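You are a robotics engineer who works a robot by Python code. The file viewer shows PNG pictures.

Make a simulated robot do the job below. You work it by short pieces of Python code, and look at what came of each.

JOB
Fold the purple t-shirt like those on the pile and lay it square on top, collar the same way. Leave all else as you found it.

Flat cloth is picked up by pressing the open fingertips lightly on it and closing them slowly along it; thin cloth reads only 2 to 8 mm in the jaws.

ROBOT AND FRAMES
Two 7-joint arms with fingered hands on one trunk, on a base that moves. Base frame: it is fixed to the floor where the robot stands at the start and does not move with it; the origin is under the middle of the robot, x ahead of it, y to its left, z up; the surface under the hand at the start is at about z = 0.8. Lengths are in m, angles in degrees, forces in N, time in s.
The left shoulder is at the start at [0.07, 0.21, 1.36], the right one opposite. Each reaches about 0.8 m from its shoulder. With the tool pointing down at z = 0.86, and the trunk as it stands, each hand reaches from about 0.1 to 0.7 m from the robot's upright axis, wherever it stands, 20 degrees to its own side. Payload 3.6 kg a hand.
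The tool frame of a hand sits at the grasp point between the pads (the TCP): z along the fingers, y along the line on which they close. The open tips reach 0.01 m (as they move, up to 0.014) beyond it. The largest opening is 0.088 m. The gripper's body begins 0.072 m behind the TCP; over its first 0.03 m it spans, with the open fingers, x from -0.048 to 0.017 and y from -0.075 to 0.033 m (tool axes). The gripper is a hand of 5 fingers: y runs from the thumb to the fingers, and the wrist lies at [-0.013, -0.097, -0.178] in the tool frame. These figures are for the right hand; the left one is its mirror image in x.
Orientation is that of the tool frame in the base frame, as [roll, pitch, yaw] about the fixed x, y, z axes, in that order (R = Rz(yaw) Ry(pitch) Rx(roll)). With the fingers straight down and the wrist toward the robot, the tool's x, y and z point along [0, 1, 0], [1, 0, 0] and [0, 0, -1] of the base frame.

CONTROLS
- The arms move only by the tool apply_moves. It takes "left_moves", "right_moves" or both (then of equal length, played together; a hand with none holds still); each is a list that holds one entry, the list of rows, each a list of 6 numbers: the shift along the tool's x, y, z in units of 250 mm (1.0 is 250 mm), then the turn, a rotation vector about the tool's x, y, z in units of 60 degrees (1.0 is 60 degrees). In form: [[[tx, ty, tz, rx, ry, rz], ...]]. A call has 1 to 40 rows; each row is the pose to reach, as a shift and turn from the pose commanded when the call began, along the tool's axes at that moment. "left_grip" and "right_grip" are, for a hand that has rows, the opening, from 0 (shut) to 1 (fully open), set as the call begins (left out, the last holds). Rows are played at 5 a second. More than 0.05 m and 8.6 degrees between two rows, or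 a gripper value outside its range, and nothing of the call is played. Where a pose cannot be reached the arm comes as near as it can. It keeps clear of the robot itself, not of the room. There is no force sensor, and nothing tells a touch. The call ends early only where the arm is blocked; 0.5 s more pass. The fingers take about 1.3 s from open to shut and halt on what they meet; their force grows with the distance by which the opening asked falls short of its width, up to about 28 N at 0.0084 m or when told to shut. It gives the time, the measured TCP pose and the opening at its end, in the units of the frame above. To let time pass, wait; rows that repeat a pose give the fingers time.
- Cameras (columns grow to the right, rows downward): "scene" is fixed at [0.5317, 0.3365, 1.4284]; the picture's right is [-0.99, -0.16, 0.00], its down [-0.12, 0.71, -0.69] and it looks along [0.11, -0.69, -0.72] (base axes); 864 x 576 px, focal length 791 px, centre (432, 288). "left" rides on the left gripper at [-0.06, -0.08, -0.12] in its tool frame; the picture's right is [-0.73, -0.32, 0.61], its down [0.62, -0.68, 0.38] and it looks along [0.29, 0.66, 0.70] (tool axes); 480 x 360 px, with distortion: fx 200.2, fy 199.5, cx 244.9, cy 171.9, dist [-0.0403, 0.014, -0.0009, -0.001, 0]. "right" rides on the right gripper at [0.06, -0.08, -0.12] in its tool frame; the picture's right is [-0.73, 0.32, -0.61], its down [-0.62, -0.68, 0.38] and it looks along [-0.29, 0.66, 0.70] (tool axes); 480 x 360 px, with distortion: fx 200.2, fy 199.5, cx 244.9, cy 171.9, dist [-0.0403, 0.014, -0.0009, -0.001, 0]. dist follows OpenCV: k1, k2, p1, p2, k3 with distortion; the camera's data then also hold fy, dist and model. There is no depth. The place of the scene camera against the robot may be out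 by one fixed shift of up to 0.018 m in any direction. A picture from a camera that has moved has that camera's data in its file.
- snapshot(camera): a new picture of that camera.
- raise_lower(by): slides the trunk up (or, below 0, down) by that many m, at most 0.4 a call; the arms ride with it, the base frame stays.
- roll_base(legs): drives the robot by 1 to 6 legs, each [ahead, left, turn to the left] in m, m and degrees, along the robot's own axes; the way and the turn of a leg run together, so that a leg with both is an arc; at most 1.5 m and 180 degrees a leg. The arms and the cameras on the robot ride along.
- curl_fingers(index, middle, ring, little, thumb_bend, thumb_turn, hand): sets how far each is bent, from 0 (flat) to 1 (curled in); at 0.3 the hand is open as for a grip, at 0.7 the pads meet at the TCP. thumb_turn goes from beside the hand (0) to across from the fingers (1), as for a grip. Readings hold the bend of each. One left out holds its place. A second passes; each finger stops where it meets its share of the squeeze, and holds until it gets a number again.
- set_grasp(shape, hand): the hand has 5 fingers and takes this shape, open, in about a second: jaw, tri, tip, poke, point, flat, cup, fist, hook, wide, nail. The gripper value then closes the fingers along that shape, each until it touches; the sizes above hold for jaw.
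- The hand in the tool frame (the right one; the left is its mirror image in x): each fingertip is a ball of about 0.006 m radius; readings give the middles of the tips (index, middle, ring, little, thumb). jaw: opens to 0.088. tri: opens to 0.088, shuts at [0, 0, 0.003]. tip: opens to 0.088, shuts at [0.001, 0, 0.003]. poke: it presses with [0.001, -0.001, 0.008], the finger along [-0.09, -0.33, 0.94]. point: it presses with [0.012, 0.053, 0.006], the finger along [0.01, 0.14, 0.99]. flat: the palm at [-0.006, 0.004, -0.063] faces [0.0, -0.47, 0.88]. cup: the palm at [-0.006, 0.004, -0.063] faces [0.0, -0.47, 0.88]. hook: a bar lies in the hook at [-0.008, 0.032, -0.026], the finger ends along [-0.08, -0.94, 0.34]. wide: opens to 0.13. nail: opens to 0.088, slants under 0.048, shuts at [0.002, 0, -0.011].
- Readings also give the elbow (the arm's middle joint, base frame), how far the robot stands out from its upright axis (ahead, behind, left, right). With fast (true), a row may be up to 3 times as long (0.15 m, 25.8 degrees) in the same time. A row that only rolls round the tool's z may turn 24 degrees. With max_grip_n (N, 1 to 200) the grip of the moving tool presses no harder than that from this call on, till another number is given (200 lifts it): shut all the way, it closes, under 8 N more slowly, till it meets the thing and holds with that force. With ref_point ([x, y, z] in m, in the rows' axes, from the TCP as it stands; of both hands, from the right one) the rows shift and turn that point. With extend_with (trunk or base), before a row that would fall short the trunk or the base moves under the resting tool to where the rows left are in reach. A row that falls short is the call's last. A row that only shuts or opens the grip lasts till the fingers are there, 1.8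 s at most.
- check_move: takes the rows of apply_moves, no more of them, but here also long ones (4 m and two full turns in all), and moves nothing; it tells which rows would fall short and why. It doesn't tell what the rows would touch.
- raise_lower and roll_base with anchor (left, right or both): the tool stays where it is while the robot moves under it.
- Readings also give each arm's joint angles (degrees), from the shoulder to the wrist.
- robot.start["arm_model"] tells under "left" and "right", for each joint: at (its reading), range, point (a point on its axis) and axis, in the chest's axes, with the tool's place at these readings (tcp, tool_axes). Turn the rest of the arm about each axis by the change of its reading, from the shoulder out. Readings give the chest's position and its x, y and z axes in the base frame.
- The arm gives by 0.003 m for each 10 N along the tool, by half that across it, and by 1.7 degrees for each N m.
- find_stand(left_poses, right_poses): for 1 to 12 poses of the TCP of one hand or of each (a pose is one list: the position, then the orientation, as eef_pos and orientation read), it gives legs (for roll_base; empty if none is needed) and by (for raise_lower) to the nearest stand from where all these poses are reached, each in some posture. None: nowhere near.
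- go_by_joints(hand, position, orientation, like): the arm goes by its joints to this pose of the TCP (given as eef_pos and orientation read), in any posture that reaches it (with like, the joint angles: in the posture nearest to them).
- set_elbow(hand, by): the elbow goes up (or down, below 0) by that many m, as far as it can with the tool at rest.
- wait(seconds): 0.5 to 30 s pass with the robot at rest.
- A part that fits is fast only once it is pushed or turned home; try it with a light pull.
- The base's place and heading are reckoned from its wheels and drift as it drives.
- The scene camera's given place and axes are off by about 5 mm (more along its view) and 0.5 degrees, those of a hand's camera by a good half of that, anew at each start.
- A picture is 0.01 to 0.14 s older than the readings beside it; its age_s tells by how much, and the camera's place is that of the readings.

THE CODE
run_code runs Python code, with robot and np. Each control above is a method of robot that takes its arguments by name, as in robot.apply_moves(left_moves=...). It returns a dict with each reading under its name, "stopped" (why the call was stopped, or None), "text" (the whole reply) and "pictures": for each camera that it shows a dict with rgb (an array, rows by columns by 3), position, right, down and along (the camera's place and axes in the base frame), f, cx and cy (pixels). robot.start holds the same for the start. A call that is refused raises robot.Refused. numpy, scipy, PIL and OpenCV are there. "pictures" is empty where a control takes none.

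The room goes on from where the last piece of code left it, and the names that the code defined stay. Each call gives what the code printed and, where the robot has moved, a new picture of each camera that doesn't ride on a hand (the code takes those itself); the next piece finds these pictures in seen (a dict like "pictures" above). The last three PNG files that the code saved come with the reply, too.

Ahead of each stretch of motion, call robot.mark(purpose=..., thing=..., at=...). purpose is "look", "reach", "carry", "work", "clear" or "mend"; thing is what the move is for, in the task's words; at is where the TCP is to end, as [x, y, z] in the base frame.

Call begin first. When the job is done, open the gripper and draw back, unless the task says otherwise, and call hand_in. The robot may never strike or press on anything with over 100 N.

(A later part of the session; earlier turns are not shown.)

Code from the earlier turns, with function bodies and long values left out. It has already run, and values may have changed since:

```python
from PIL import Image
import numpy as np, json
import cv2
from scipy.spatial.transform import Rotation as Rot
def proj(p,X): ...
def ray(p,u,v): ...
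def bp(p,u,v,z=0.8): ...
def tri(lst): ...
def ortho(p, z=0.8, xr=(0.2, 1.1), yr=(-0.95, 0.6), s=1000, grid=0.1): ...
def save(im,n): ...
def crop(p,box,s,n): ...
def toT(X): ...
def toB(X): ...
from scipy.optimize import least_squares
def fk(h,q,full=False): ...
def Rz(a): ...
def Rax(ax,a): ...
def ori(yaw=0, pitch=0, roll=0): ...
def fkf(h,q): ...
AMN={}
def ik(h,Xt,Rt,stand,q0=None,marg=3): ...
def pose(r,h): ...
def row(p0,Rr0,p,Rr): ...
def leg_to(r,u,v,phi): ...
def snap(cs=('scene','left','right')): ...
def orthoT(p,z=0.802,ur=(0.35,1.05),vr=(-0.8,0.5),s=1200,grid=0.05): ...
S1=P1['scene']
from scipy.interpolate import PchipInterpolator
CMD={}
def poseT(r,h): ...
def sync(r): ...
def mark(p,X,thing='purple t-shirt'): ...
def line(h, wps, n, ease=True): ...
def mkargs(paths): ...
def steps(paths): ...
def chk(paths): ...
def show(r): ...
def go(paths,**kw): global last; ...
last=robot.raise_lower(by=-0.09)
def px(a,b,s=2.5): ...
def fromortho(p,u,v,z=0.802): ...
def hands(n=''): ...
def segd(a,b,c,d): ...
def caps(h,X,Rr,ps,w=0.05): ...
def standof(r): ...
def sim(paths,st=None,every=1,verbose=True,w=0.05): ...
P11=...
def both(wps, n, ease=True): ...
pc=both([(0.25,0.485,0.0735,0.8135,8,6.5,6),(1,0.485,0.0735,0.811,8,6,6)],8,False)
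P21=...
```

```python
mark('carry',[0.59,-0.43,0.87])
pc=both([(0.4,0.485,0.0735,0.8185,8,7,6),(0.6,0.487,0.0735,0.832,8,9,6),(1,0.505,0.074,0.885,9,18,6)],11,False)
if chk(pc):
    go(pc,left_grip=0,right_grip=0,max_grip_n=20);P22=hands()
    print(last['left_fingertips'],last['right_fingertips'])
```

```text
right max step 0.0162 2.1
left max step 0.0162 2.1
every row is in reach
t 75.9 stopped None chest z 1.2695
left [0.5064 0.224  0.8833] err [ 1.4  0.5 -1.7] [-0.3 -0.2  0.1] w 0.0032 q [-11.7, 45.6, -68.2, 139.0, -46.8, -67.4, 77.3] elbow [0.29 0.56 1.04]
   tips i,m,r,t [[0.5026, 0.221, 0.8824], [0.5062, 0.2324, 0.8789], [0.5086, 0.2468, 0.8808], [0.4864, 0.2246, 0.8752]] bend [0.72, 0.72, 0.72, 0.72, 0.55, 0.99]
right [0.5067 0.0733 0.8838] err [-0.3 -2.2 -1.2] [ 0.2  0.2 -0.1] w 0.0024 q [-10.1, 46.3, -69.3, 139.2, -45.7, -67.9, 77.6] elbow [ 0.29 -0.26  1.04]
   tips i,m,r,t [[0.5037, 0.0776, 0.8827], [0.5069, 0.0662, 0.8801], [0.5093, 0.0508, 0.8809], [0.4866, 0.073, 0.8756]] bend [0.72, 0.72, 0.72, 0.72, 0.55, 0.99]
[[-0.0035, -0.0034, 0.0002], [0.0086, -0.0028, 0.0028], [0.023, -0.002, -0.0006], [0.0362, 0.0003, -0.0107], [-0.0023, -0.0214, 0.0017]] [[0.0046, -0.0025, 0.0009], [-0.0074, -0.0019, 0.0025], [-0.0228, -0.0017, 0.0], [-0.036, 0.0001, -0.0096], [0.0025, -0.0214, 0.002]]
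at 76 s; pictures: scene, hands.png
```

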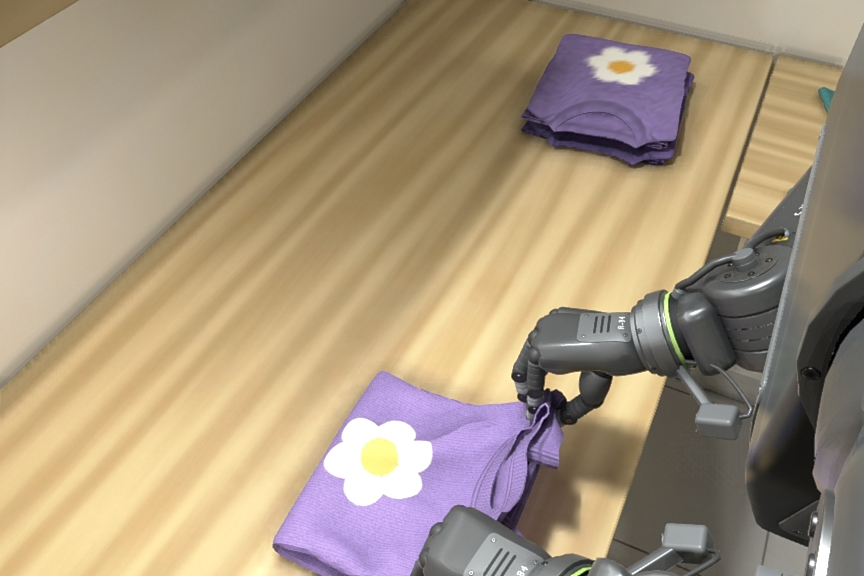

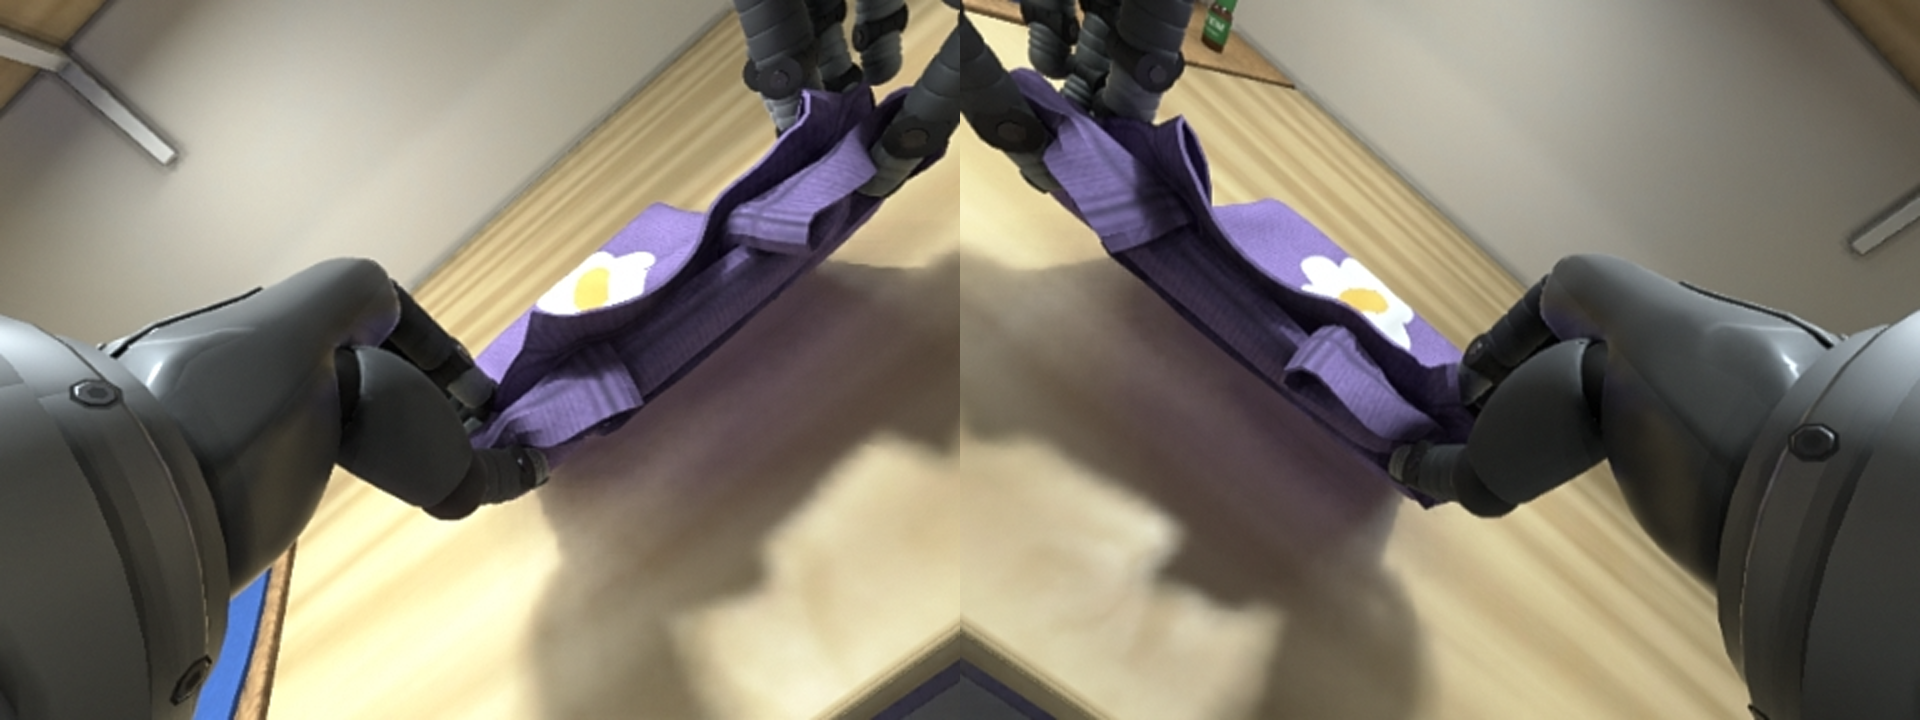

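```python
st0=standof(last);print(st0)
for z in (0.15,0.25,0.3):
    print(z,[(toT(bp(P11['right'],(a-960)/2,b/2,z))[:2]-st0[:2]).round(3).tolist() for a,b in [(1140,290),(1118,290),(978,425),(965,405),(1092,205)]])
def lay(c,z,pitch,yaw=9,roll=6,g=0.074,head=-84):
    d=Rz(head)@np.array([0,1,0.])
    return {h:(np.array([c[0],c[1],z])-s*g*d,ori(head+s*yaw,pitch,s*roll)) for h,s in (('right',1),('left',-1))}
for st in [(0.26,-0.08,-50,1.39),(0.27,-0.12,-55,1.39),(0.28,-0.14,-62,1.39),(0.28,-0.10,-70,1.39),(0.27,-0.12,-55,1.33),(0.28,-0.14,-62,1.33)]:
    out=[];q={h:np.array(last[h+'_joint angles']) for h in ('left','right')}
    for c,z,p in [((0.607,-0.58),1.09,32),((0.604,-0.56),1.0,32),((0.598,-0.50),0.93,28),((0.59,-0.42),0.865,15),((0.583,-0.36),0.88,10)]:
        L_=lay(c,z,p)
        for h in ('left','right'):
            q[h],e,ps=ik(h,*L_[h],st,q[h]);out.append(f'{h[0]}{e*1000:.0f}({q[h][1]:.0f},{q[h][3]:.0f},{q[h][5]:.0f},{ps[3,2]:.2f})')
    print(st,*out)
```

```text
(np.float64(0.2533472280087652), np.float64(0.15005413043390292), np.float64(-0.40000000000000213), np.float64(1.2695))
0.15 [[-0.077, 0.146], [-0.099, 0.125], [-0.081, -0.13], [-0.11, -0.116], [-0.226, 0.221]]
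0.25 [[-0.047, 0.12], [-0.066, 0.102], [-0.05, -0.121], [-0.076, -0.109], [-0.178, 0.186]]
0.3 [[-0.032, 0.107], [-0.05, 0.09], [-0.035, -0.117], [-0.059, -0.106], [-0.153, 0.168]]
(0.26, -0.08, -50, 1.39) l0(15,72,-35,1.17) r0(16,106,-78,1.12) l0(11,61,-30,1.15) r0(15,94,-70,1.11) l0(14,63,-30,1.12) r0(11,87,-70,1.09) l0(20,68,-32,1.12) r0(6,82,-69,1.09) l0(28,85,-38,1.12) r0(4,89,-76,1.08)
(0.27, -0.12, -55, 1.39) l0(43,89,-7,1.30) r0(9,107,-78,1.10) l0(39,79,1,1.22) r0(9,95,-70,1.10) l0(40,78,4,1.18) r0(6,87,-70,1.09) l0(46,81,-2,1.20) r0(1,81,-69,1.08) l0(55,95,-8,1.24) r0(-1,87,-75,1.08)
(0.28, -0.14, -62, 1.39) l0(57,101,-11,1.29) r0(5,105,-78,1.11) l0(50,91,-3,1.21) r0(6,93,-70,1.10) l0(48,89,1,1.18) r0(3,85,-70,1.09) l0(53,89,-4,1.20) r0(-1,78,-69,1.09) l0(63,101,-9,1.23) r0(-2,85,-75,1.08)
(0.28, -0.1, -70, 1.39) l0(61,100,-11,1.29) r0(2,94,-72,1.13) l0(52,90,-4,1.21) r0(2,83,-65,1.11) l0(49,88,0,1.18) r0(-0,76,-64,1.10) l0(54,89,-5,1.20) r0(-3,72,-64,1.09) l0(63,101,-10,1.23) r0(-3,81,-71,1.09)
(0.27, -0.12, -55, 1.33) l0(45,96,-9,1.29) r0(-1,114,-78,1.04) l0(44,90,-6,1.21) r0(2,105,-69,1.03) l0(48,91,-4,1.17) r0(1,99,-68,1.02) l0(53,95,-9,1.19) r0(-3,95,-69,1.02) l0(62,107,-13,1.22) r0(-6,100,-75,1.03)
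(0.28, -0.14, -62, 1.33) l0(60,108,-15,1.26) r0(-4,112,-78,1.04) l0(56,101,-9,1.19) r0(-0,103,-69,1.03) l0(57,101,-6,1.16) r0(-1,97,-68,1.02) l0(62,103,-10,1.18) r0(-4,92,-70,1.03) l0(72,114,-14,1.22) r0(-6,98,-76,1.03)
at 76 s; pictures: none, as the robot has not moved
```

```python
pc=both([(0.5,0.57,0.074,0.945,9,30,6),(1,0.635,0.074,1.005,8,42,6)],10)
sim(pc,w=0)
if chk(pc):
    go(pc)
    last=robot.raise_lower(by=0.07)
    for h in CMD: CMD[h]=(CMD[h][0]+[0,0,0.07],CMD[h][1])
    show(last);P23=hands()
```

```text
clearance 42 43 44 45 46 46 46 45 45 45
right max step 0.0219 3.0
left max step 0.0219 3.0
every row is in reach
t 79.4 stopped None chest z 1.2692
left [0.6359 0.2238 1.0052] err [0.9 0.3 0.2] [0.  0.3 0.4] w 0.0032 q [3.2, 43.5, -59.8, 142.5, -47.0, -64.3, 74.0] elbow [0.35 0.55 1.03]
   tips i,m,r,t [[0.634, 0.221, 1.0018], [0.6373, 0.232, 1.0006], [0.6386, 0.2466, 1.0025], [0.6214, 0.2232, 0.9901]] bend [0.72, 0.72, 0.72, 0.72, 0.55, 0.99]
right [0.6352 0.0748 1.0041] err [-1.8 -0.7 -0.9] [-0.1  0.1 -0.1] w 0.0024 q [4.5, 44.1, -61.2, 142.3, -46.9, -64.4, 74.7] elbow [ 0.36 -0.26  1.03]
   tips i,m,r,t [[0.6336, 0.0794, 1.0011], [0.6369, 0.0678, 1.0004], [0.6386, 0.0523, 1.0012], [0.6208, 0.0747, 0.9881]] bend [0.72, 0.72, 0.72, 0.72, 0.55, 0.99]
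t 81.2 stopped None chest z 1.3394
left [0.6344 0.2233 1.0741] err [-0.6 -0.2 -0.9] [0.  0.3 0.4] w 0.0032 q [3.2, 43.5, -60.1, 142.3, -47.2, -64.3, 74.3] elbow [0.35 0.55 1.1 ]
   tips i,m,r,t [[0.6326, 0.2205, 1.0707], [0.6359, 0.2314, 1.0695], [0.6372, 0.2461, 1.0714], [0.62, 0.2227, 1.059]] bend [0.72, 0.72, 0.72, 0.72, 0.55, 0.99]
right [0.6351 0.0759 1.0741] err [-1.9  0.4 -0.9] [-0.1 -0.1 -0.1] w 0.0024 q [4.9, 44.0, -61.7, 142.1, -47.0, -64.6, 74.9] elbow [ 0.35 -0.26  1.11]
   tips i,m,r,t [[0.6335, 0.0805, 1.0711], [0.6368, 0.0689, 1.0704], [0.6385, 0.0535, 1.0713], [0.6207, 0.0758, 1.058]] bend [0.72, 0.72, 0.72, 0.72, 0.55, 0.99]
at 81 s; pictures: scene, hands.png
```

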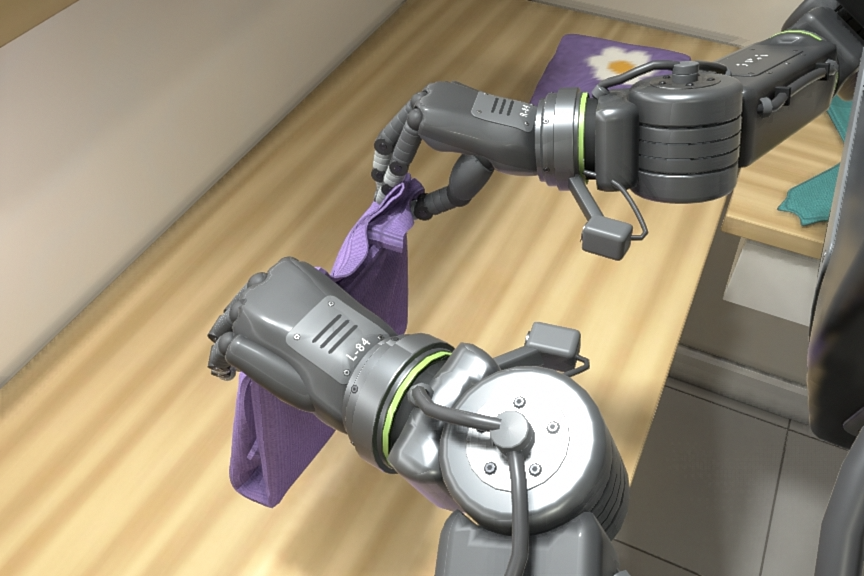

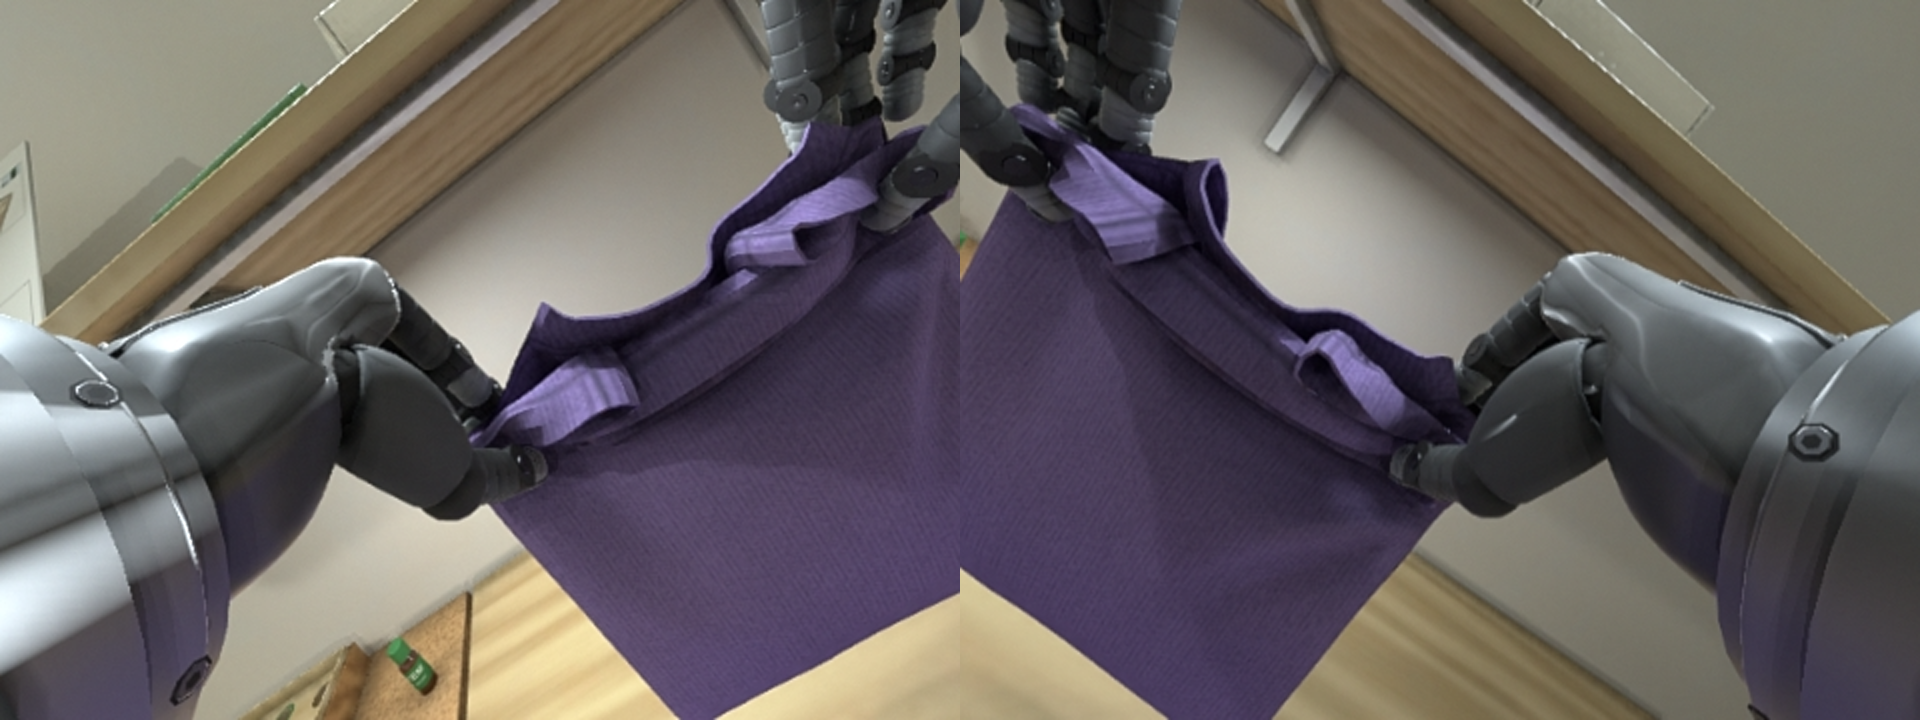

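```python
S23,L23,R23=P23['scene'],P23['left'],P23['right']
X,e=tri([(S23,272,506),(L23,690/2,726/2)]);print('bottom left',toT(X).round(3),e)
X,e=tri([(S23,406,335),(R23,(1255-960)/2,740/2)]);print('bottom right',toT(X).round(3),e)
for p,px_ in [(L23,(958/2,593/2)),(L23,(800/2,675/2)),(R23,(1,570/2)),(R23,(100,345))]:
    d=toT(ray(p,*px_));o=toT(p['position']);print([(o+d*(uu-o[0])/d[0]).round(3).tolist() for uu in (0.64,0.66)])
print('shelf',[toT(x).round(3) for x in [tri([(L23,628/2,2/2),(R23,(1215-960)/2,2/2)])[0]]])
crop(S23,(190,160,450,520),4,'c1.png')
lg=leg_to(last,0.25,-0.10,-55);print(lg)
# swept path of column corners, elbows, hands
st=standof(last);Rb=Rz(st[2]);c=np.array([st[0],st[1],0])
pts_={'colFL':[-0.06,0.11,0],'colFR':[-0.06,-0.11,0],'colBL':[-0.22,0.11,0]}
for h in ('left','right'):
    pts_[h+'elb']=Rb.T@(toT(last[h+'_elbow'])-c);pts_[h+'tcp']=Rb.T@(CMD[h][0]-c)
for s in np.linspace(0,1,6):
    th=lg[2]*s;d=Rz(st[2]+th/2)@np.array([lg[0],lg[1],0])*s*np.sinc(np.radians(th/2)/np.pi)
    print(round(s,1),{k:(c+d+Rz(st[2]+th)@np.array(v))[:2].round(2).tolist() for k,v in pts_.items()})
```

```text
bottom left [0.656 0.249 0.882] [np.float64(0.0002), np.float64(0.0002)]
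bottom right [0.644 0.05  0.885] [np.float64(0.0064), np.float64(0.0064)]
[[0.64, 0.116, 0.891], [0.66, 0.105, 0.862]]
[[0.64, 0.191, 0.897], [0.66, 0.19, 0.868]]
[[0.64, 0.195, 0.897], [0.66, 0.208, 0.868]]
[[0.64, 0.099, 0.897], [0.66, 0.098, 0.869]]
shelf [array([0.549, 0.157, 1.131])]
[0.1158406533277398, -0.23149255717069742, -54.6]
0.0 {'colFL': [0.2, 0.26], 'colFR': [0.2, 0.04], 'colBL': [0.04, 0.26], 'leftelb': [0.35, 0.55], 'lefttcp': [0.64, 0.22], 'rightelb': [0.35, -0.26], 'righttcp': [0.64, 0.08]}
0.2 {'colFL': [0.24, 0.22], 'colFR': [0.19, 0.01], 'colBL': [0.08, 0.25], 'leftelb': [0.45, 0.48], 'lefttcp': [0.66, 0.1], 'rightelb': [0.29, -0.31], 'righttcp': [0.63, -0.04]}
0.4 {'colFL': [0.27, 0.18], 'colFR': [0.19, -0.03], 'colBL': [0.12, 0.24], 'leftelb': [0.52, 0.39], 'lefttcp': [0.66, -0.02], 'rightelb': [0.22, -0.36], 'righttcp': [0.61, -0.16]}
0.6 {'colFL': [0.29, 0.12], 'colFR': [0.17, -0.06], 'colBL': [0.16, 0.21], 'leftelb': [0.58, 0.28], 'lefttcp': [0.64, -0.14], 'rightelb': [0.15, -0.39], 'righttcp': [0.56, -0.27]}
0.8 {'colFL': [0.31, 0.07], 'colFR': [0.15, -0.09], 'colBL': [0.19, 0.18], 'leftelb': [0.62, 0.17], 'lefttcp': [0.6, -0.26], 'rightelb': [0.06, -0.41], 'righttcp': [0.5, -0.37]}
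1.0 {'colFL': [0.31, 0.01], 'colFR': [0.13, -0.11], 'colBL': [0.22, 0.14], 'leftelb': [0.64, 0.05], 'lefttcp': [0.53, -0.36], 'rightelb': [-0.02, -0.41], 'righttcp': [0.41, -0.45]}
at 81 s; pictures: c1.png
```

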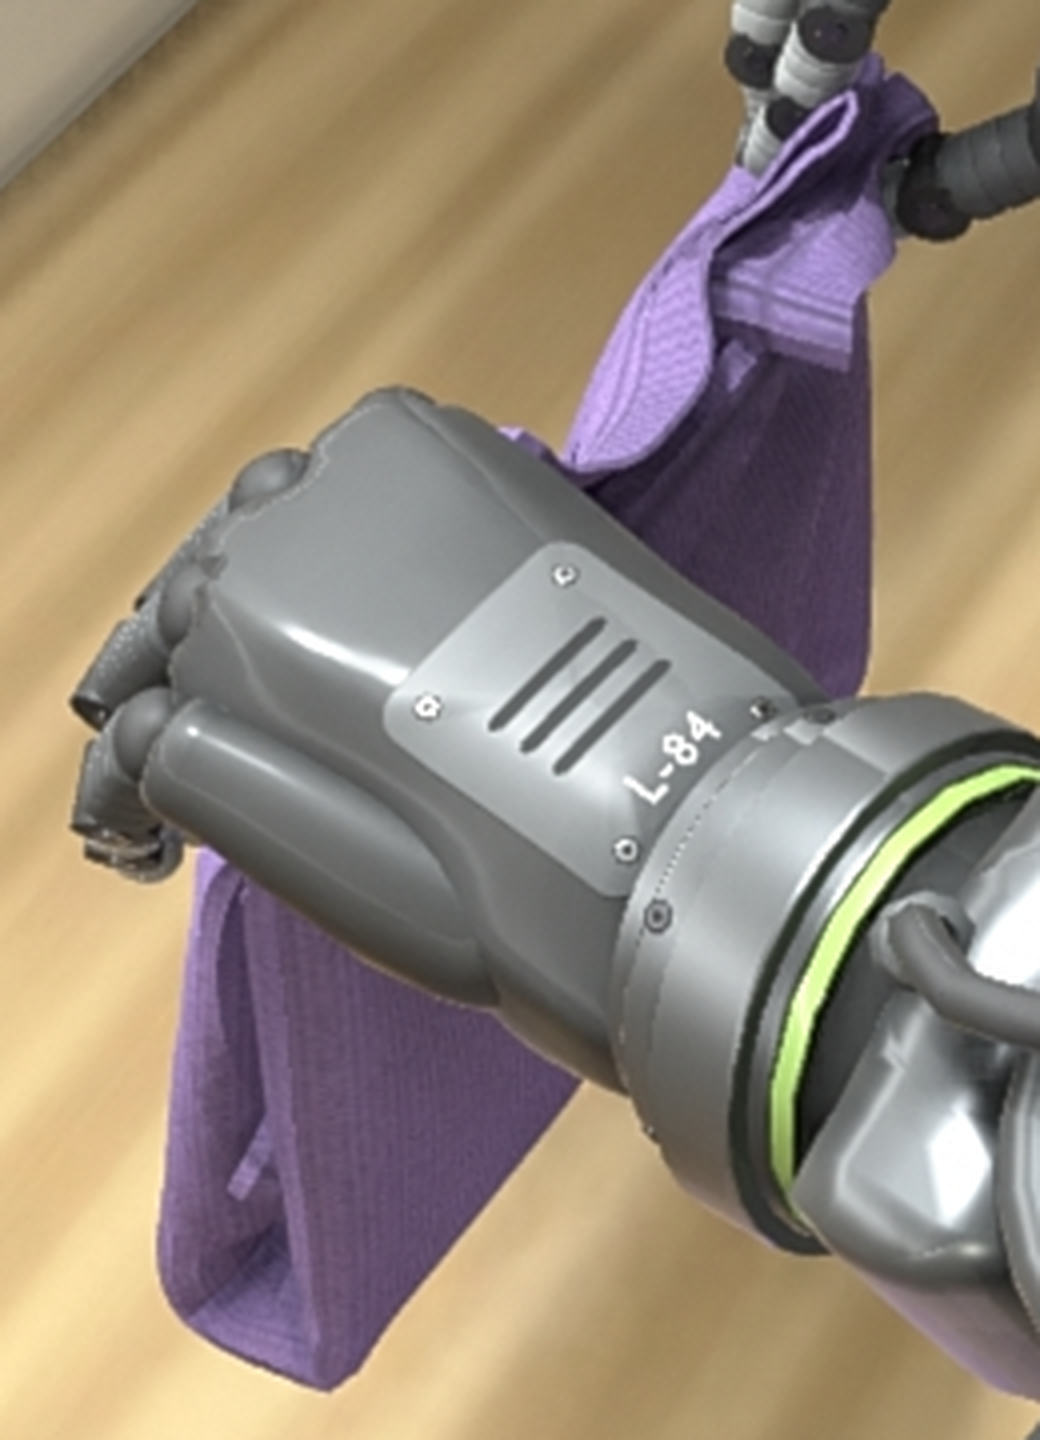

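```python
mark('carry',[0.52,-0.43,0.865])
old=last
last=robot.roll_base(legs=[lg]);print(last['stopped']);print(standof(last))
# carry the commanded poses along with the base
rel={h:(CMD[h][0]-poseT(old,h)[0]) for h in CMD}
sync(last);show(last);P24=hands()
```

```text
None
(np.float64(0.2501598194405753), np.float64(-0.10024666945818578), np.float64(-54.599999999999994), np.float64(1.3403))
t 84.7 stopped None chest z 1.3403
left [ 0.5311 -0.3651  1.0751] err [0. 0. 0.] [0. 0. 0.] w 0.0032 q [3.3, 43.5, -60.1, 142.3, -47.2, -64.3, 74.2] elbow [0.64 0.06 1.1 ]
   tips i,m,r,t [[0.5277, -0.3652, 1.0716], [0.5386, -0.3616, 1.0705], [0.5512, -0.3541, 1.0724], [0.5221, -0.3542, 1.0597]] bend [0.72, 0.72, 0.72, 0.72, 0.55, 0.99]
right [ 0.4121 -0.4516  1.0754] err [0. 0. 0.] [0. 0. 0.] w 0.0024 q [4.9, 44.1, -61.7, 142.2, -46.9, -64.7, 74.8] elbow [-0.02 -0.42  1.1 ]
   tips i,m,r,t [[0.4149, -0.4477, 1.0724], [0.4081, -0.4585, 1.0706], [0.3959, -0.4675, 1.0725], [0.4019, -0.4414, 1.0596]] bend [0.72, 0.72, 0.72, 0.72, 0.6, 1.0]
at 85 s; pictures: scene, hands.png
```

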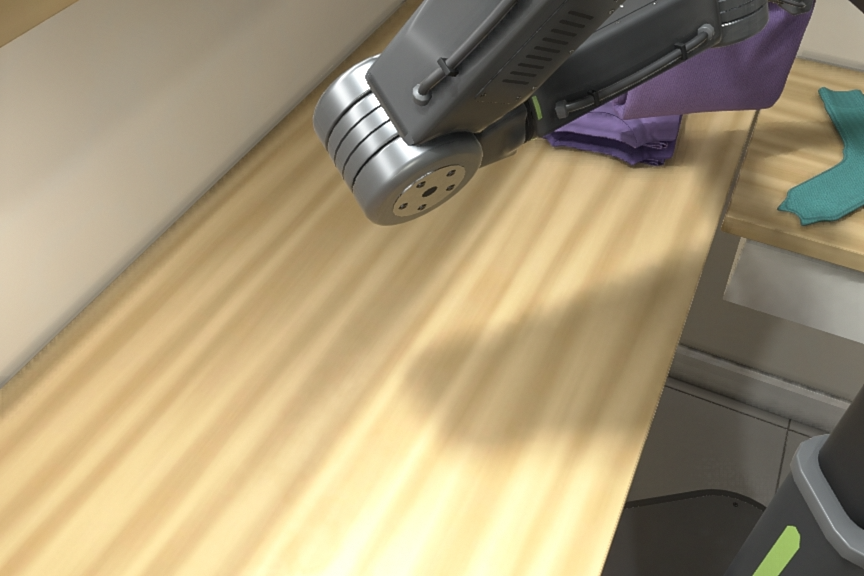

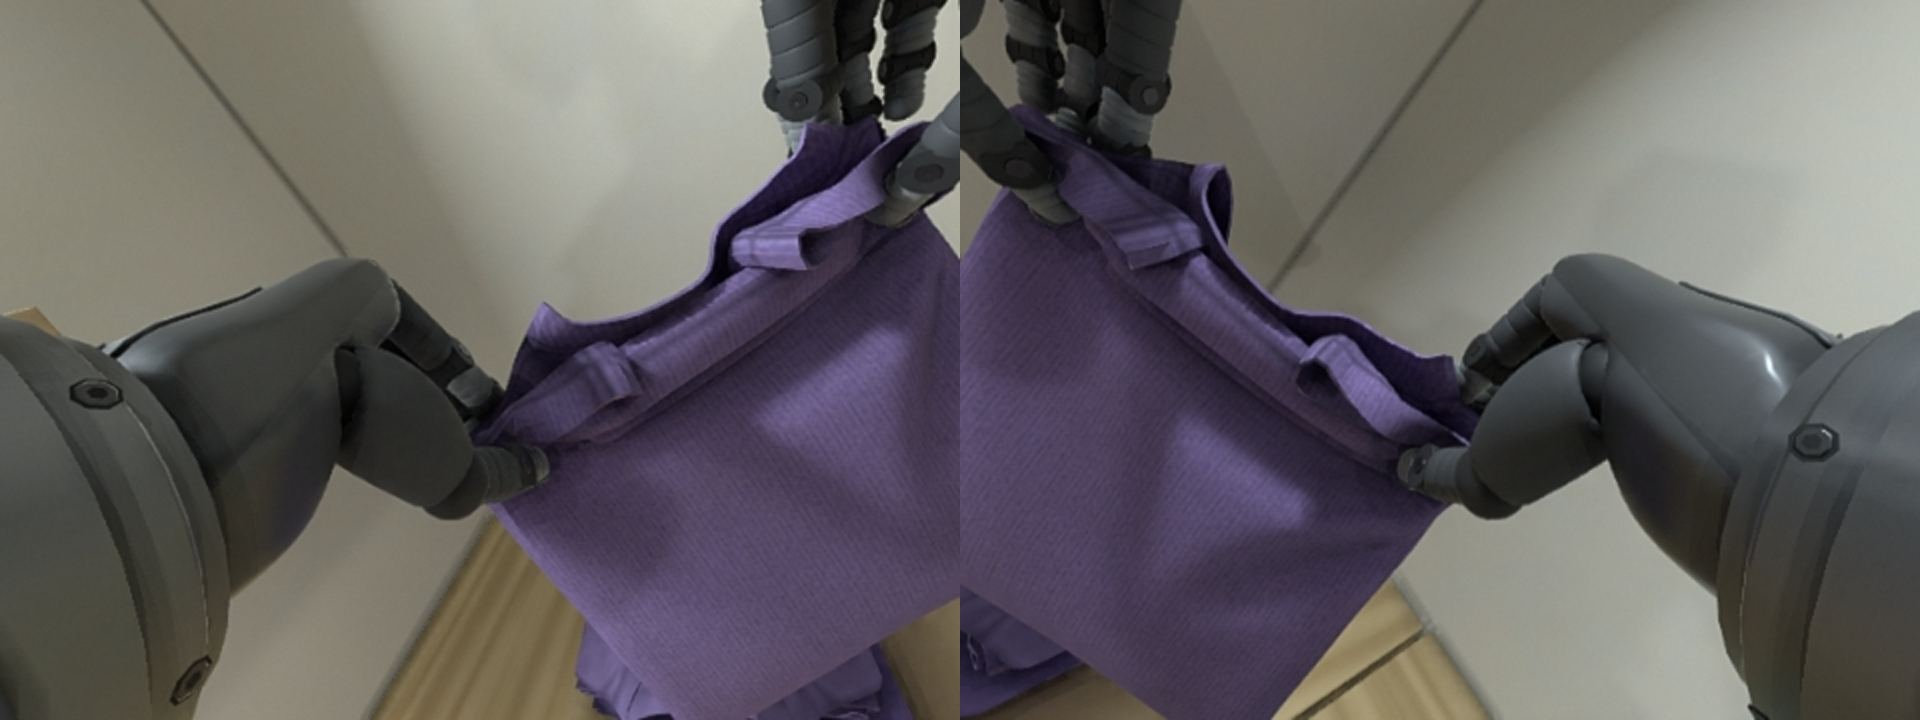

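```python
L24,R24=P24['left'],P24['right']
print('scene: corner gap/wall',toT(bp(S1,774,56)).round(3),'gap',toT(bp(S1,727,205)).round(3),'wall',toT(bp(S1,530,1)).round(3),toT(bp(S1,863,68)).round(3))
print('hand : corner gap/wall',toT(bp(R24,(1424-960)/2,630/2)).round(3),'gap',toT(bp(R24,(1302-960)/2,718/2)).round(3),'wall',toT(bp(R24,(1395-960)/2,582/2)).round(3),toT(bp(R24,(1528-960)/2,716/2)).round(3))
print('back wall',toT(bp(L24,370/2,718/2)).round(3),toT(bp(L24,485/2,522/2)).round(3))
pile_px=[(390,148),(1145,280),(1055,783),(163,595),(330,730),(822,828)]
PILE=np.array([toT(bp(S1,500+a/6-0.5,10+b/6-0.5,0.843)) for a,b in pile_px]);print(PILE.round(3))
def overlay(p,pts,box,s,n):
    im=Image.fromarray(p['rgb']).crop(box);im=np.array(im.resize((im.width*s,im.height*s),Image.LANCZOS))
    im=np.clip(im.astype(float)*1.5,0,255).astype(np.uint8)
    for X in pts:
        uv=proj(p,toB(X))
        if np.all(np.isfinite(uv)): cv2.circle(im,(int((uv[0]+0.5-box[0])*s),int((uv[1]+0.5-box[1])*s)),6,(255,255,0),2)
    save(im,n)
overlay(L24,PILE,(260,270,480,360),7,'c1.png')
overlay(R24,PILE,(0,260,300,360),5,'c2.png')
crop(P24['scene'],(500,0,840,200),4,'c3.png')
```

```text
scene: corner gap/wall [ 0.409 -0.754  0.8  ] gap [ 0.408 -0.363  0.8  ] wall [ 0.812 -0.766  0.8  ] [ 0.282 -0.774  0.8  ]
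hand : corner gap/wall [ 0.41  -0.757  0.8  ] gap [ 0.408 -0.58   0.8  ] wall [ 0.471 -0.763  0.8  ] [ 0.279 -0.824  0.8  ]
back wall [ 1.003 -0.341  0.8  ] [ 1.013 -0.644  0.8  ]
[[ 0.702 -0.604  0.843]
 [ 0.518 -0.619  0.843]
 [ 0.491 -0.407  0.843]
 [ 0.685 -0.394  0.843]
 [ 0.635 -0.361  0.843]
 [ 0.531 -0.371  0.843]]
at 85 s; pictures: c1.png, c2.png, c3.png
```

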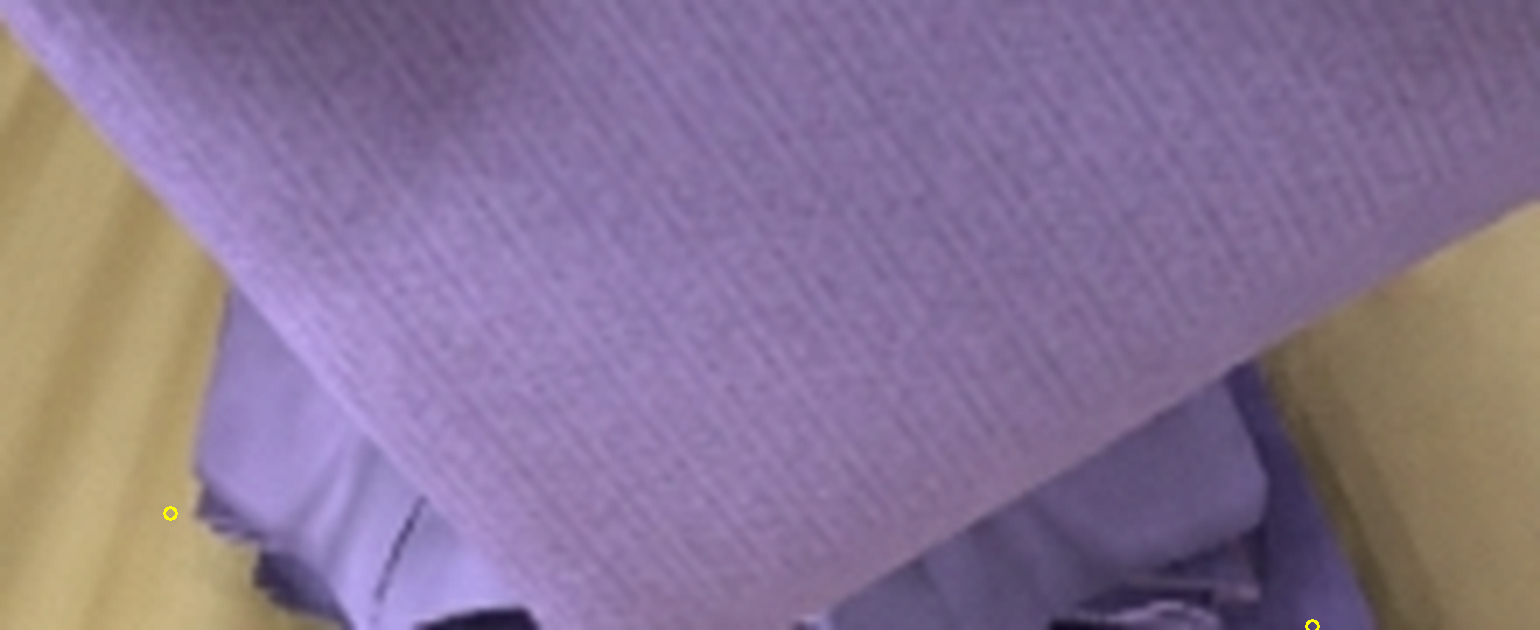

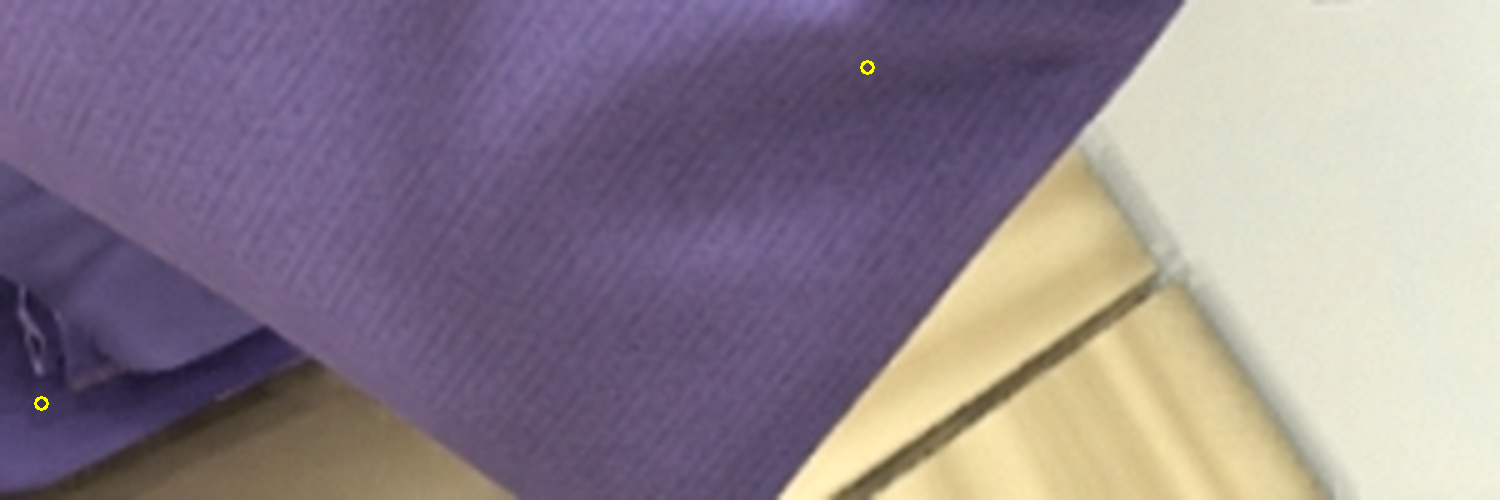

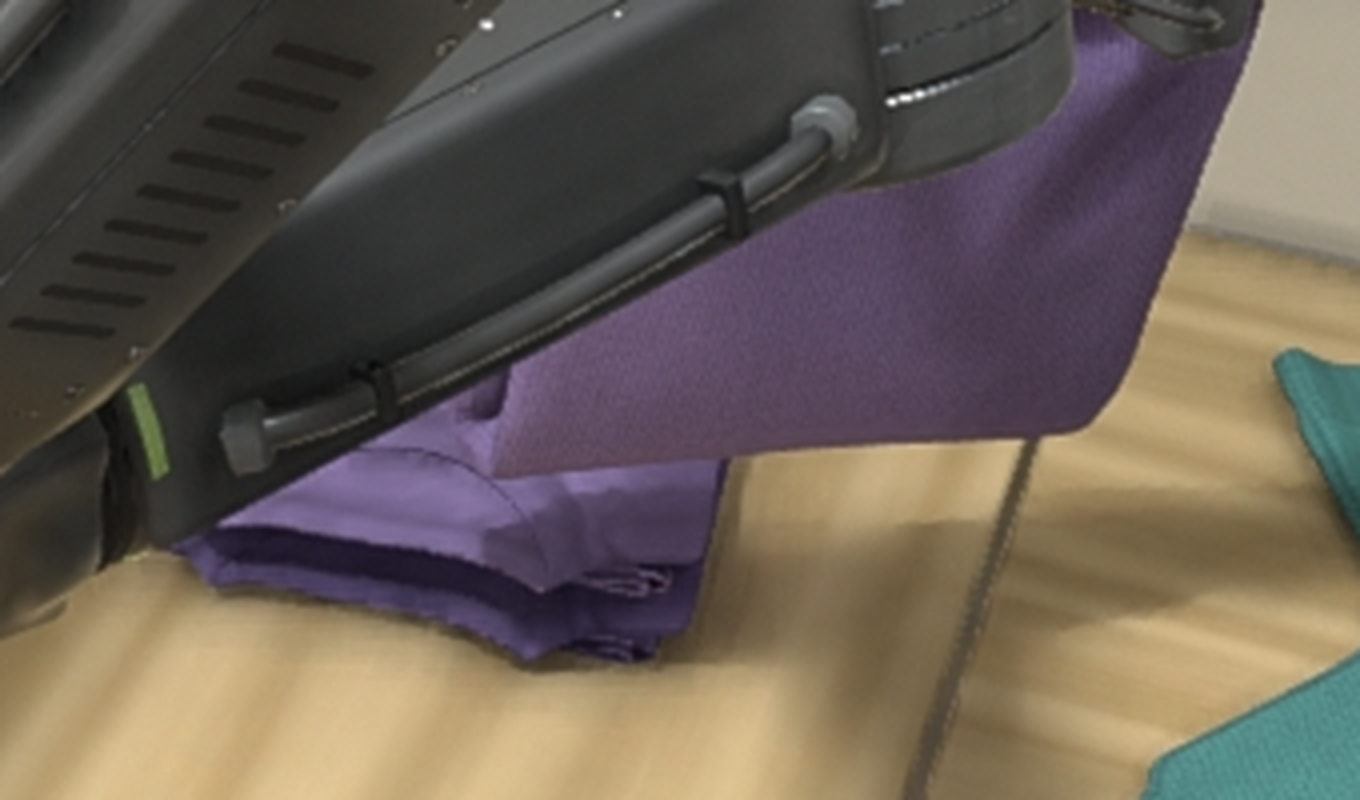

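```python
nl=(L24,260+1262/7-.5,270+518/7-.5);nr=(R24,135/5-.5,260+370/5-.5);ns=(S1,500+1055/6-.5,10+783/6-.5)
fl=(L24,260+197/7-.5,270+470/7-.5);fs=(S1,500+163/6-.5,10+595/6-.5)
for n,l in {'near LR':[nl,nr],'near all':[nl,nr,ns],'far':[fl,fs]}.items():
    X,e=tri(l);print(n,toT(X).round(4),e)
for z in (0.835,0.843,0.85): print(z,toT(bp(*nl,z)).round(3),toT(bp(*nr,z)).round(3),toT(bp(*fl,z)).round(3))
for h in CMD:
    Rr=CMD[h][1];print(h,np.round(Rr.T@ori(-54.2+(8 if h=='right' else -8),42,6 if h=='right' else -6),3).diagonal())
def laypath(wps,n,ease=True):
    # wps: (t,(u,v),z,pitch,head,yaw,g)
    ts=np.array([0]+[w[0] for w in wps])
    A=np.array([LAST]+[[w[1][0],w[1][1],w[2],w[3],w[4],w[5],w[6]] for w in wps],float)
    s=np.arange(1,n+1)/n
    if ease: s=0.5*s+0.5*(3*s*s-2*s**3)
    B=PchipInterpolator(ts,A)(np.clip(s,0,1));out={'left':[],'right':[]}
    for b in B:
        L_=lay(b[:2],b[2],b[3],b[5],6,b[6],b[4])
        for h in out: out[h].append(L_[h])
    return out,list(B[-1])
cc=(CMD['left'][0]+CMD['right'][0])/2;dd=CMD['left'][0]-CMD['right'][0]
LAST=[cc[0],cc[1],cc[2],42,np.degrees(np.arctan2(dd[1],dd[0]))-90,8,np.linalg.norm(dd)/2];print(LAST)
pp,nl_=laypath([(1,(0.606,-0.585),1.065,42,-84.5,7,0.074)],14)
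sim(pp,w=0);chk(pp)
q={h:np.array(last[h+'_joint angles']) for h in CMD}
for i in range(14):
    for h in q: q[h],e,ps=ik(h,*pp[h][i],standof(last),q[h]); 
    if i%3==1: print(i,ik('left',*pp['left'][i],standof(last),q['left'])[2][[3,5]].round(2).tolist(),q['left'].round(),q['right'].round())
```

```text
near LR [ 0.4938 -0.4202  0.8401] [np.float64(0.0008), np.float64(0.0008)]
near all [ 0.4945 -0.4219  0.835 ] [np.float64(0.0019), np.float64(0.0014), np.float64(0.0026)]
far [ 0.6892 -0.408   0.8339] [np.float64(0.0004), np.float64(0.0004)]
0.835 [ 0.496 -0.424  0.835] [ 0.496 -0.421  0.835] [ 0.689 -0.408  0.835]
0.843 [ 0.494 -0.419  0.843] [ 0.492 -0.418  0.843] [ 0.681 -0.404  0.843]
0.85 [ 0.492 -0.415  0.85 ] [ 0.488 -0.416  0.85 ] [ 0.674 -0.4    0.85 ]
left [1. 1. 1.]
right [1. 1. 1.]
[np.float64(0.47159979713942646), np.float64(-0.4083704737588797), np.float64(1.07525), 42, np.float64(-53.98091998738334), 8, np.float64(0.07357869936333476)]
clearance 44 43 43 43 42 42 42 41 41 40 40 40 40 39
left max step 0.0232 2.6
right max step 0.0165 2.8
every row is in reach
1 [[0.65, 0.04, 1.11], [0.49, -0.2, 1.14]] [  8.  45. -58. 139. -41. -59.  75.] [  7.  41. -60. 139. -45. -66.  74.]
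4 [[0.68, 0.02, 1.13], [0.55, -0.24, 1.14]] [ 18.  47. -56. 130. -29. -46.  76.] [ 11.  33. -58. 132. -44. -71.  72.]
7 [[0.7, -0.02, 1.15], [0.62, -0.3, 1.13]] [ 30.  47. -59. 115. -17. -30.  74.] [ 16.  24. -56. 122. -45. -75.  72.]
10 [[0.72, -0.07, 1.18], [0.68, -0.35, 1.13]] [ 44.  44. -66.  98.  -9. -13.  72.] [ 21.  16. -54. 110. -46. -78.  73.]
13 [[0.72, -0.1, 1.2], [0.72, -0.39, 1.13]] [ 54.  39. -74.  83.  -5.  -1.  73.] [ 23.   9. -51. 101. -49. -78.  74.]
at 85 s; pictures: scene
```

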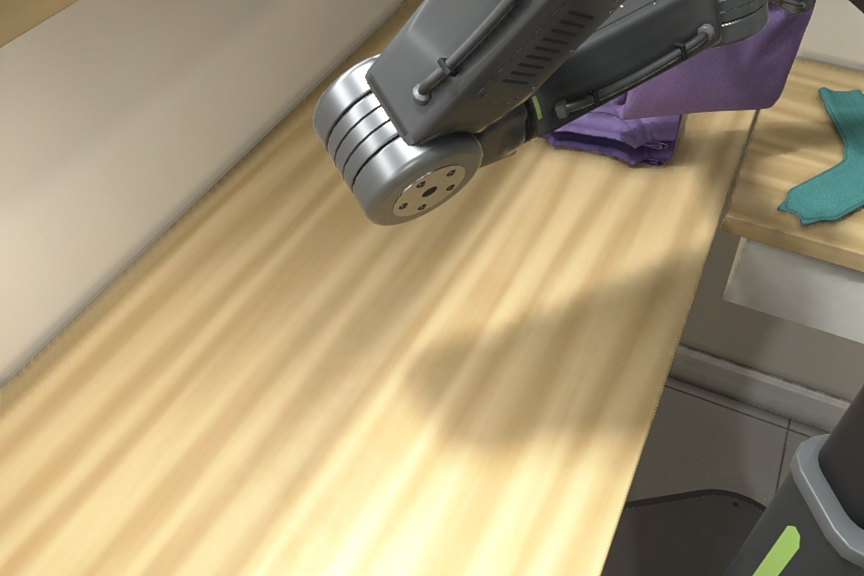

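```python
st=standof(last)
def ik_el(h,X,Rr,st,q0,zel):
    u0,v0,phi,zc=st;Rb=Rz(phi);Xc=Rb.T@(np.array(X)-[u0,v0,zc]);Rc=Rb.T@Rr;m=AMN[h]
    def f(q):
        Xq,Rq,ps,ax=fkf(h,q);return np.r_[Xq-Xc,0.2*Rot.from_matrix(Rq@Rc.T).as_rotvec(),0.05*(ps[3,2]+zc-zel)]
    s=least_squares(f,np.clip(q0,m['lo']+1.1,m['hi']-1.1),bounds=(m['lo']+1,m['hi']-1));return s.x,np.linalg.norm(s.fun[:6]),fkf(h,s.x)[2]@Rb.T+[u0,v0,zc]
pp,nl_=laypath([(1,(0.607,-0.585),1.052,42,-84.7,7,0.074)],14)
for i0 in (-1,3,5):
  for dz in (0.03,0.06):
    q=np.array(last['left_joint angles'])
    for i in range(i0+1): q,e,ps=ik('left',*pp['left'][i],st,q)
    XR=pp['left'][i0] if i0>=0 else CMD['left']
    q,e,ps=ik('left',*XR,st,q);z0=ps[3,2]
    q,e,ps=ik_el('left',*XR,st,q,z0-dz);s=f'{i0} {dz} after set: e={e:.4f} {ps[3].round(2)} {q.round()}'
    for i in range(i0+1,14): q,e,ps=ik('left',*pp['left'][i],st,q)
    print(s,' end',ps[3].round(2),q.round())
```

```text
-1 0.03 after set: e=0.0000 [0.54 0.09 1.07] [-16.  30. -39. 142. -43. -49.  56.]  end [ 0.72 -0.11  1.19] [ 52.  38. -73.  81.  12.   1.  54.]
-1 0.06 after set: e=0.0000 [0.45 0.1  1.06] [-27.  16. -28. 142. -33. -38.  35.]  end [ 0.72 -0.11  1.19] [ 53.  38. -74.  81.  32.   1.  35.]
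3 0.03 after set: e=0.0000 [0.63 0.05 1.09] [  2.  40. -43. 133. -29. -45.  63.]  end [ 0.72 -0.11  1.19] [ 52.  38. -72.  81.   5.   1.  61.]
3 0.06 after set: e=0.0000 [0.56 0.05 1.06] [ -8.  28. -31. 133. -19. -39.  43.]  end [ 0.72 -0.11  1.19] [ 52.  38. -73.  81.  24.   1.  43.]
5 0.03 after set: e=0.0000 [0.65 0.02 1.11] [ 11.  41. -44. 125. -19. -36.  62.]  end [ 0.72 -0.11  1.19] [ 52.  38. -72.  81.   6.   1.  61.]
5 0.06 after set: e=0.0000 [0.61 0.02 1.08] [  3.  33. -33. 125.  -9. -34.  42.]  end [ 0.72 -0.11  1.19] [ 52.  38. -73.  81.  25.   1.  43.]
at 85 s; pictures: none, as the robot has not moved
```

```python
def boxd(Pt,lo,hi): return np.linalg.norm(np.maximum(np.maximum(np.array(lo)-Pt,Pt-np.array(hi)),0),axis=-1).min()
def shelfclr(ps,X,Rr):
    s=np.linspace(0,1,15)[:,None];d=9
    for a,b,r in [(ps[1],ps[3],0.06),(ps[3],ps[3],0.07),(ps[3],ps[5],0.055),(ps[5],X,0.05)]:
        Pt=a+s*(b-a);d=min(d,boxd(Pt,[0.733,-0.315,1.25],[1,1,1.29])-r,boxd(Pt,[0.755,-0.315,1.23],[1,1,1.29])-r)
    return d
L0=list(LAST)
def fullsim(st,ptop,verbose=False):
    global LAST
    LAST=list(L0)
    a,nl=laypath([(1,(0.607,-0.585),1.052,ptop,-84.7,7,0.074)],12);LAST=nl
    b,nl=laypath([(0.25,(0.605,-0.565),1.005,ptop-4,-84.7,7,0.074),(0.6,(0.6,-0.505),0.93,35,-84.7,8,0.074),(1,(0.595,-0.445),0.862,15,-84.7,8,0.074)],12);LAST=nl
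    c,nl=laypath([(1,(0.586,-0.35),0.875,12,-84.7,14,0.074)],5);LAST=list(L0)
    q={h:np.array(last[h+'_joint angles']) for h in CMD};mc=9;me={'left':0,'right':0};tr=[]
    for h in q: q[h]=ik(h,*CMD[h],st,q[h],marg=1)[0]
    for i in range(29):
        for h in q:
            XR=(a[h]+b[h]+c[h])[i];q[h],e,ps=ik(h,*XR,st,q[h],marg=1);me[h]=max(me[h],e)
            if h=='left':
                d=shelfclr(ps,*XR);mc=min(mc,d)
                if i in (11,17,23,28): tr.append((ps[3].round(2).tolist(),int(q[h][5]),int(q['right'][5])))
    print(np.round(st,2),ptop,'shelf',round(mc,3),'err',{h:round(me[h],4) for h in me},tr)
for st_ in [st,(st[0],st[1],st[2],1.28),(st[0],st[1],st[2],1.24),(0.17,-0.12,-55,1.34),(0.17,-0.12,-55,1.28)]:
    for pt in (42,55): fullsim(st_,pt)
```

```text
[  0.25  -0.1  -54.6    1.34] 42 shelf -0.06 err {'left': np.float64(0.0), 'right': np.float64(0.0)} [([0.72, -0.11, 1.19], 1, -77), ([0.7, -0.07, 1.15], 6, -76), ([0.73, -0.07, 1.19], -2, -75), ([0.75, -0.01, 1.23], -1, -79)]
[  0.25  -0.1  -54.6    1.34] 55 shelf -0.062 err {'left': np.float64(0.0), 'right': np.float64(0.0)} [([0.65, -0.1, 1.1], 17, -74), ([0.67, -0.06, 1.11], 13, -74), ([0.73, -0.08, 1.2], -3, -74), ([0.75, -0.01, 1.23], -1, -78)]
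[  0.25  -0.1  -54.6    1.28] 42 shelf -0.05 err {'left': np.float64(0.0287), 'right': np.float64(0.0276)} [([0.74, -0.1, 1.17], -4, -79), ([0.73, -0.06, 1.13], 0, -78), ([0.75, -0.06, 1.17], -8, -79), ([0.76, 0.0, 1.21], -5, -79)]
[  0.25  -0.1  -54.6    1.28] 55 shelf -0.058 err {'left': np.float64(0.0277), 'right': np.float64(0.0266)} [([0.7, -0.09, 1.09], 6, -79), ([0.71, -0.05, 1.11], 2, -79), ([0.75, -0.07, 1.18], -7, -79), ([0.76, -0.0, 1.22], -4, -79)]
[  0.25  -0.1  -54.6    1.24] 42 shelf 0.002 err {'left': np.float64(0.0521), 'right': np.float64(0.0502)} [([0.74, -0.1, 1.13], -11, -79), ([0.73, -0.05, 1.1], -6, -78), ([0.74, -0.03, 1.11], -19, -79), ([0.75, 0.04, 1.16], -16, -79)]
[  0.25  -0.1  -54.6    1.24] 55 shelf -0.043 err {'left': np.float64(0.0512), 'right': np.float64(0.0493)} [([0.72, -0.09, 1.08], 1, -79), ([0.73, -0.05, 1.09], -1, -79), ([0.76, -0.06, 1.16], -11, -79), ([0.76, 0.01, 1.2], -6, -79)]
[  0.17  -0.12 -55.     1.34] 42 shelf 0.005 err {'left': np.float64(0.0), 'right': np.float64(0.0)} [([0.65, -0.12, 1.19], 15, -76), ([0.63, -0.08, 1.16], 20, -75), ([0.65, -0.08, 1.19], 13, -72), ([0.66, -0.01, 1.22], 15, -76)]
[  0.17  -0.12 -55.     1.34] 55 shelf 0.043 err {'left': np.float64(0.0), 'right': np.float64(0.0)} [([0.58, -0.13, 1.12], 32, -74), ([0.59, -0.08, 1.11], 29, -74), ([0.63, -0.06, 1.15], 20, -71), ([0.64, 0.02, 1.19], 23, -75)]
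[  0.17  -0.12 -55.     1.28] 42 shelf -0.011 err {'left': np.float64(0.0213), 'right': np.float64(0.0)} [([0.67, -0.11, 1.19], 10, -79), ([0.66, -0.07, 1.15], 13, -79), ([0.68, -0.08, 1.19], 7, -79), ([0.68, -0.0, 1.22], 11, -79)]
[  0.17  -0.12 -55.     1.28] 55 shelf 0.017 err {'left': np.float64(0.0204), 'right': np.float64(0.0)} [([0.62, -0.11, 1.09], 22, -78), ([0.63, -0.06, 1.1], 19, -79), ([0.67, -0.06, 1.16], 11, -79), ([0.67, 0.02, 1.19], 16, -79)]
at 85 s; pictures: none, as the robot has not moved
```

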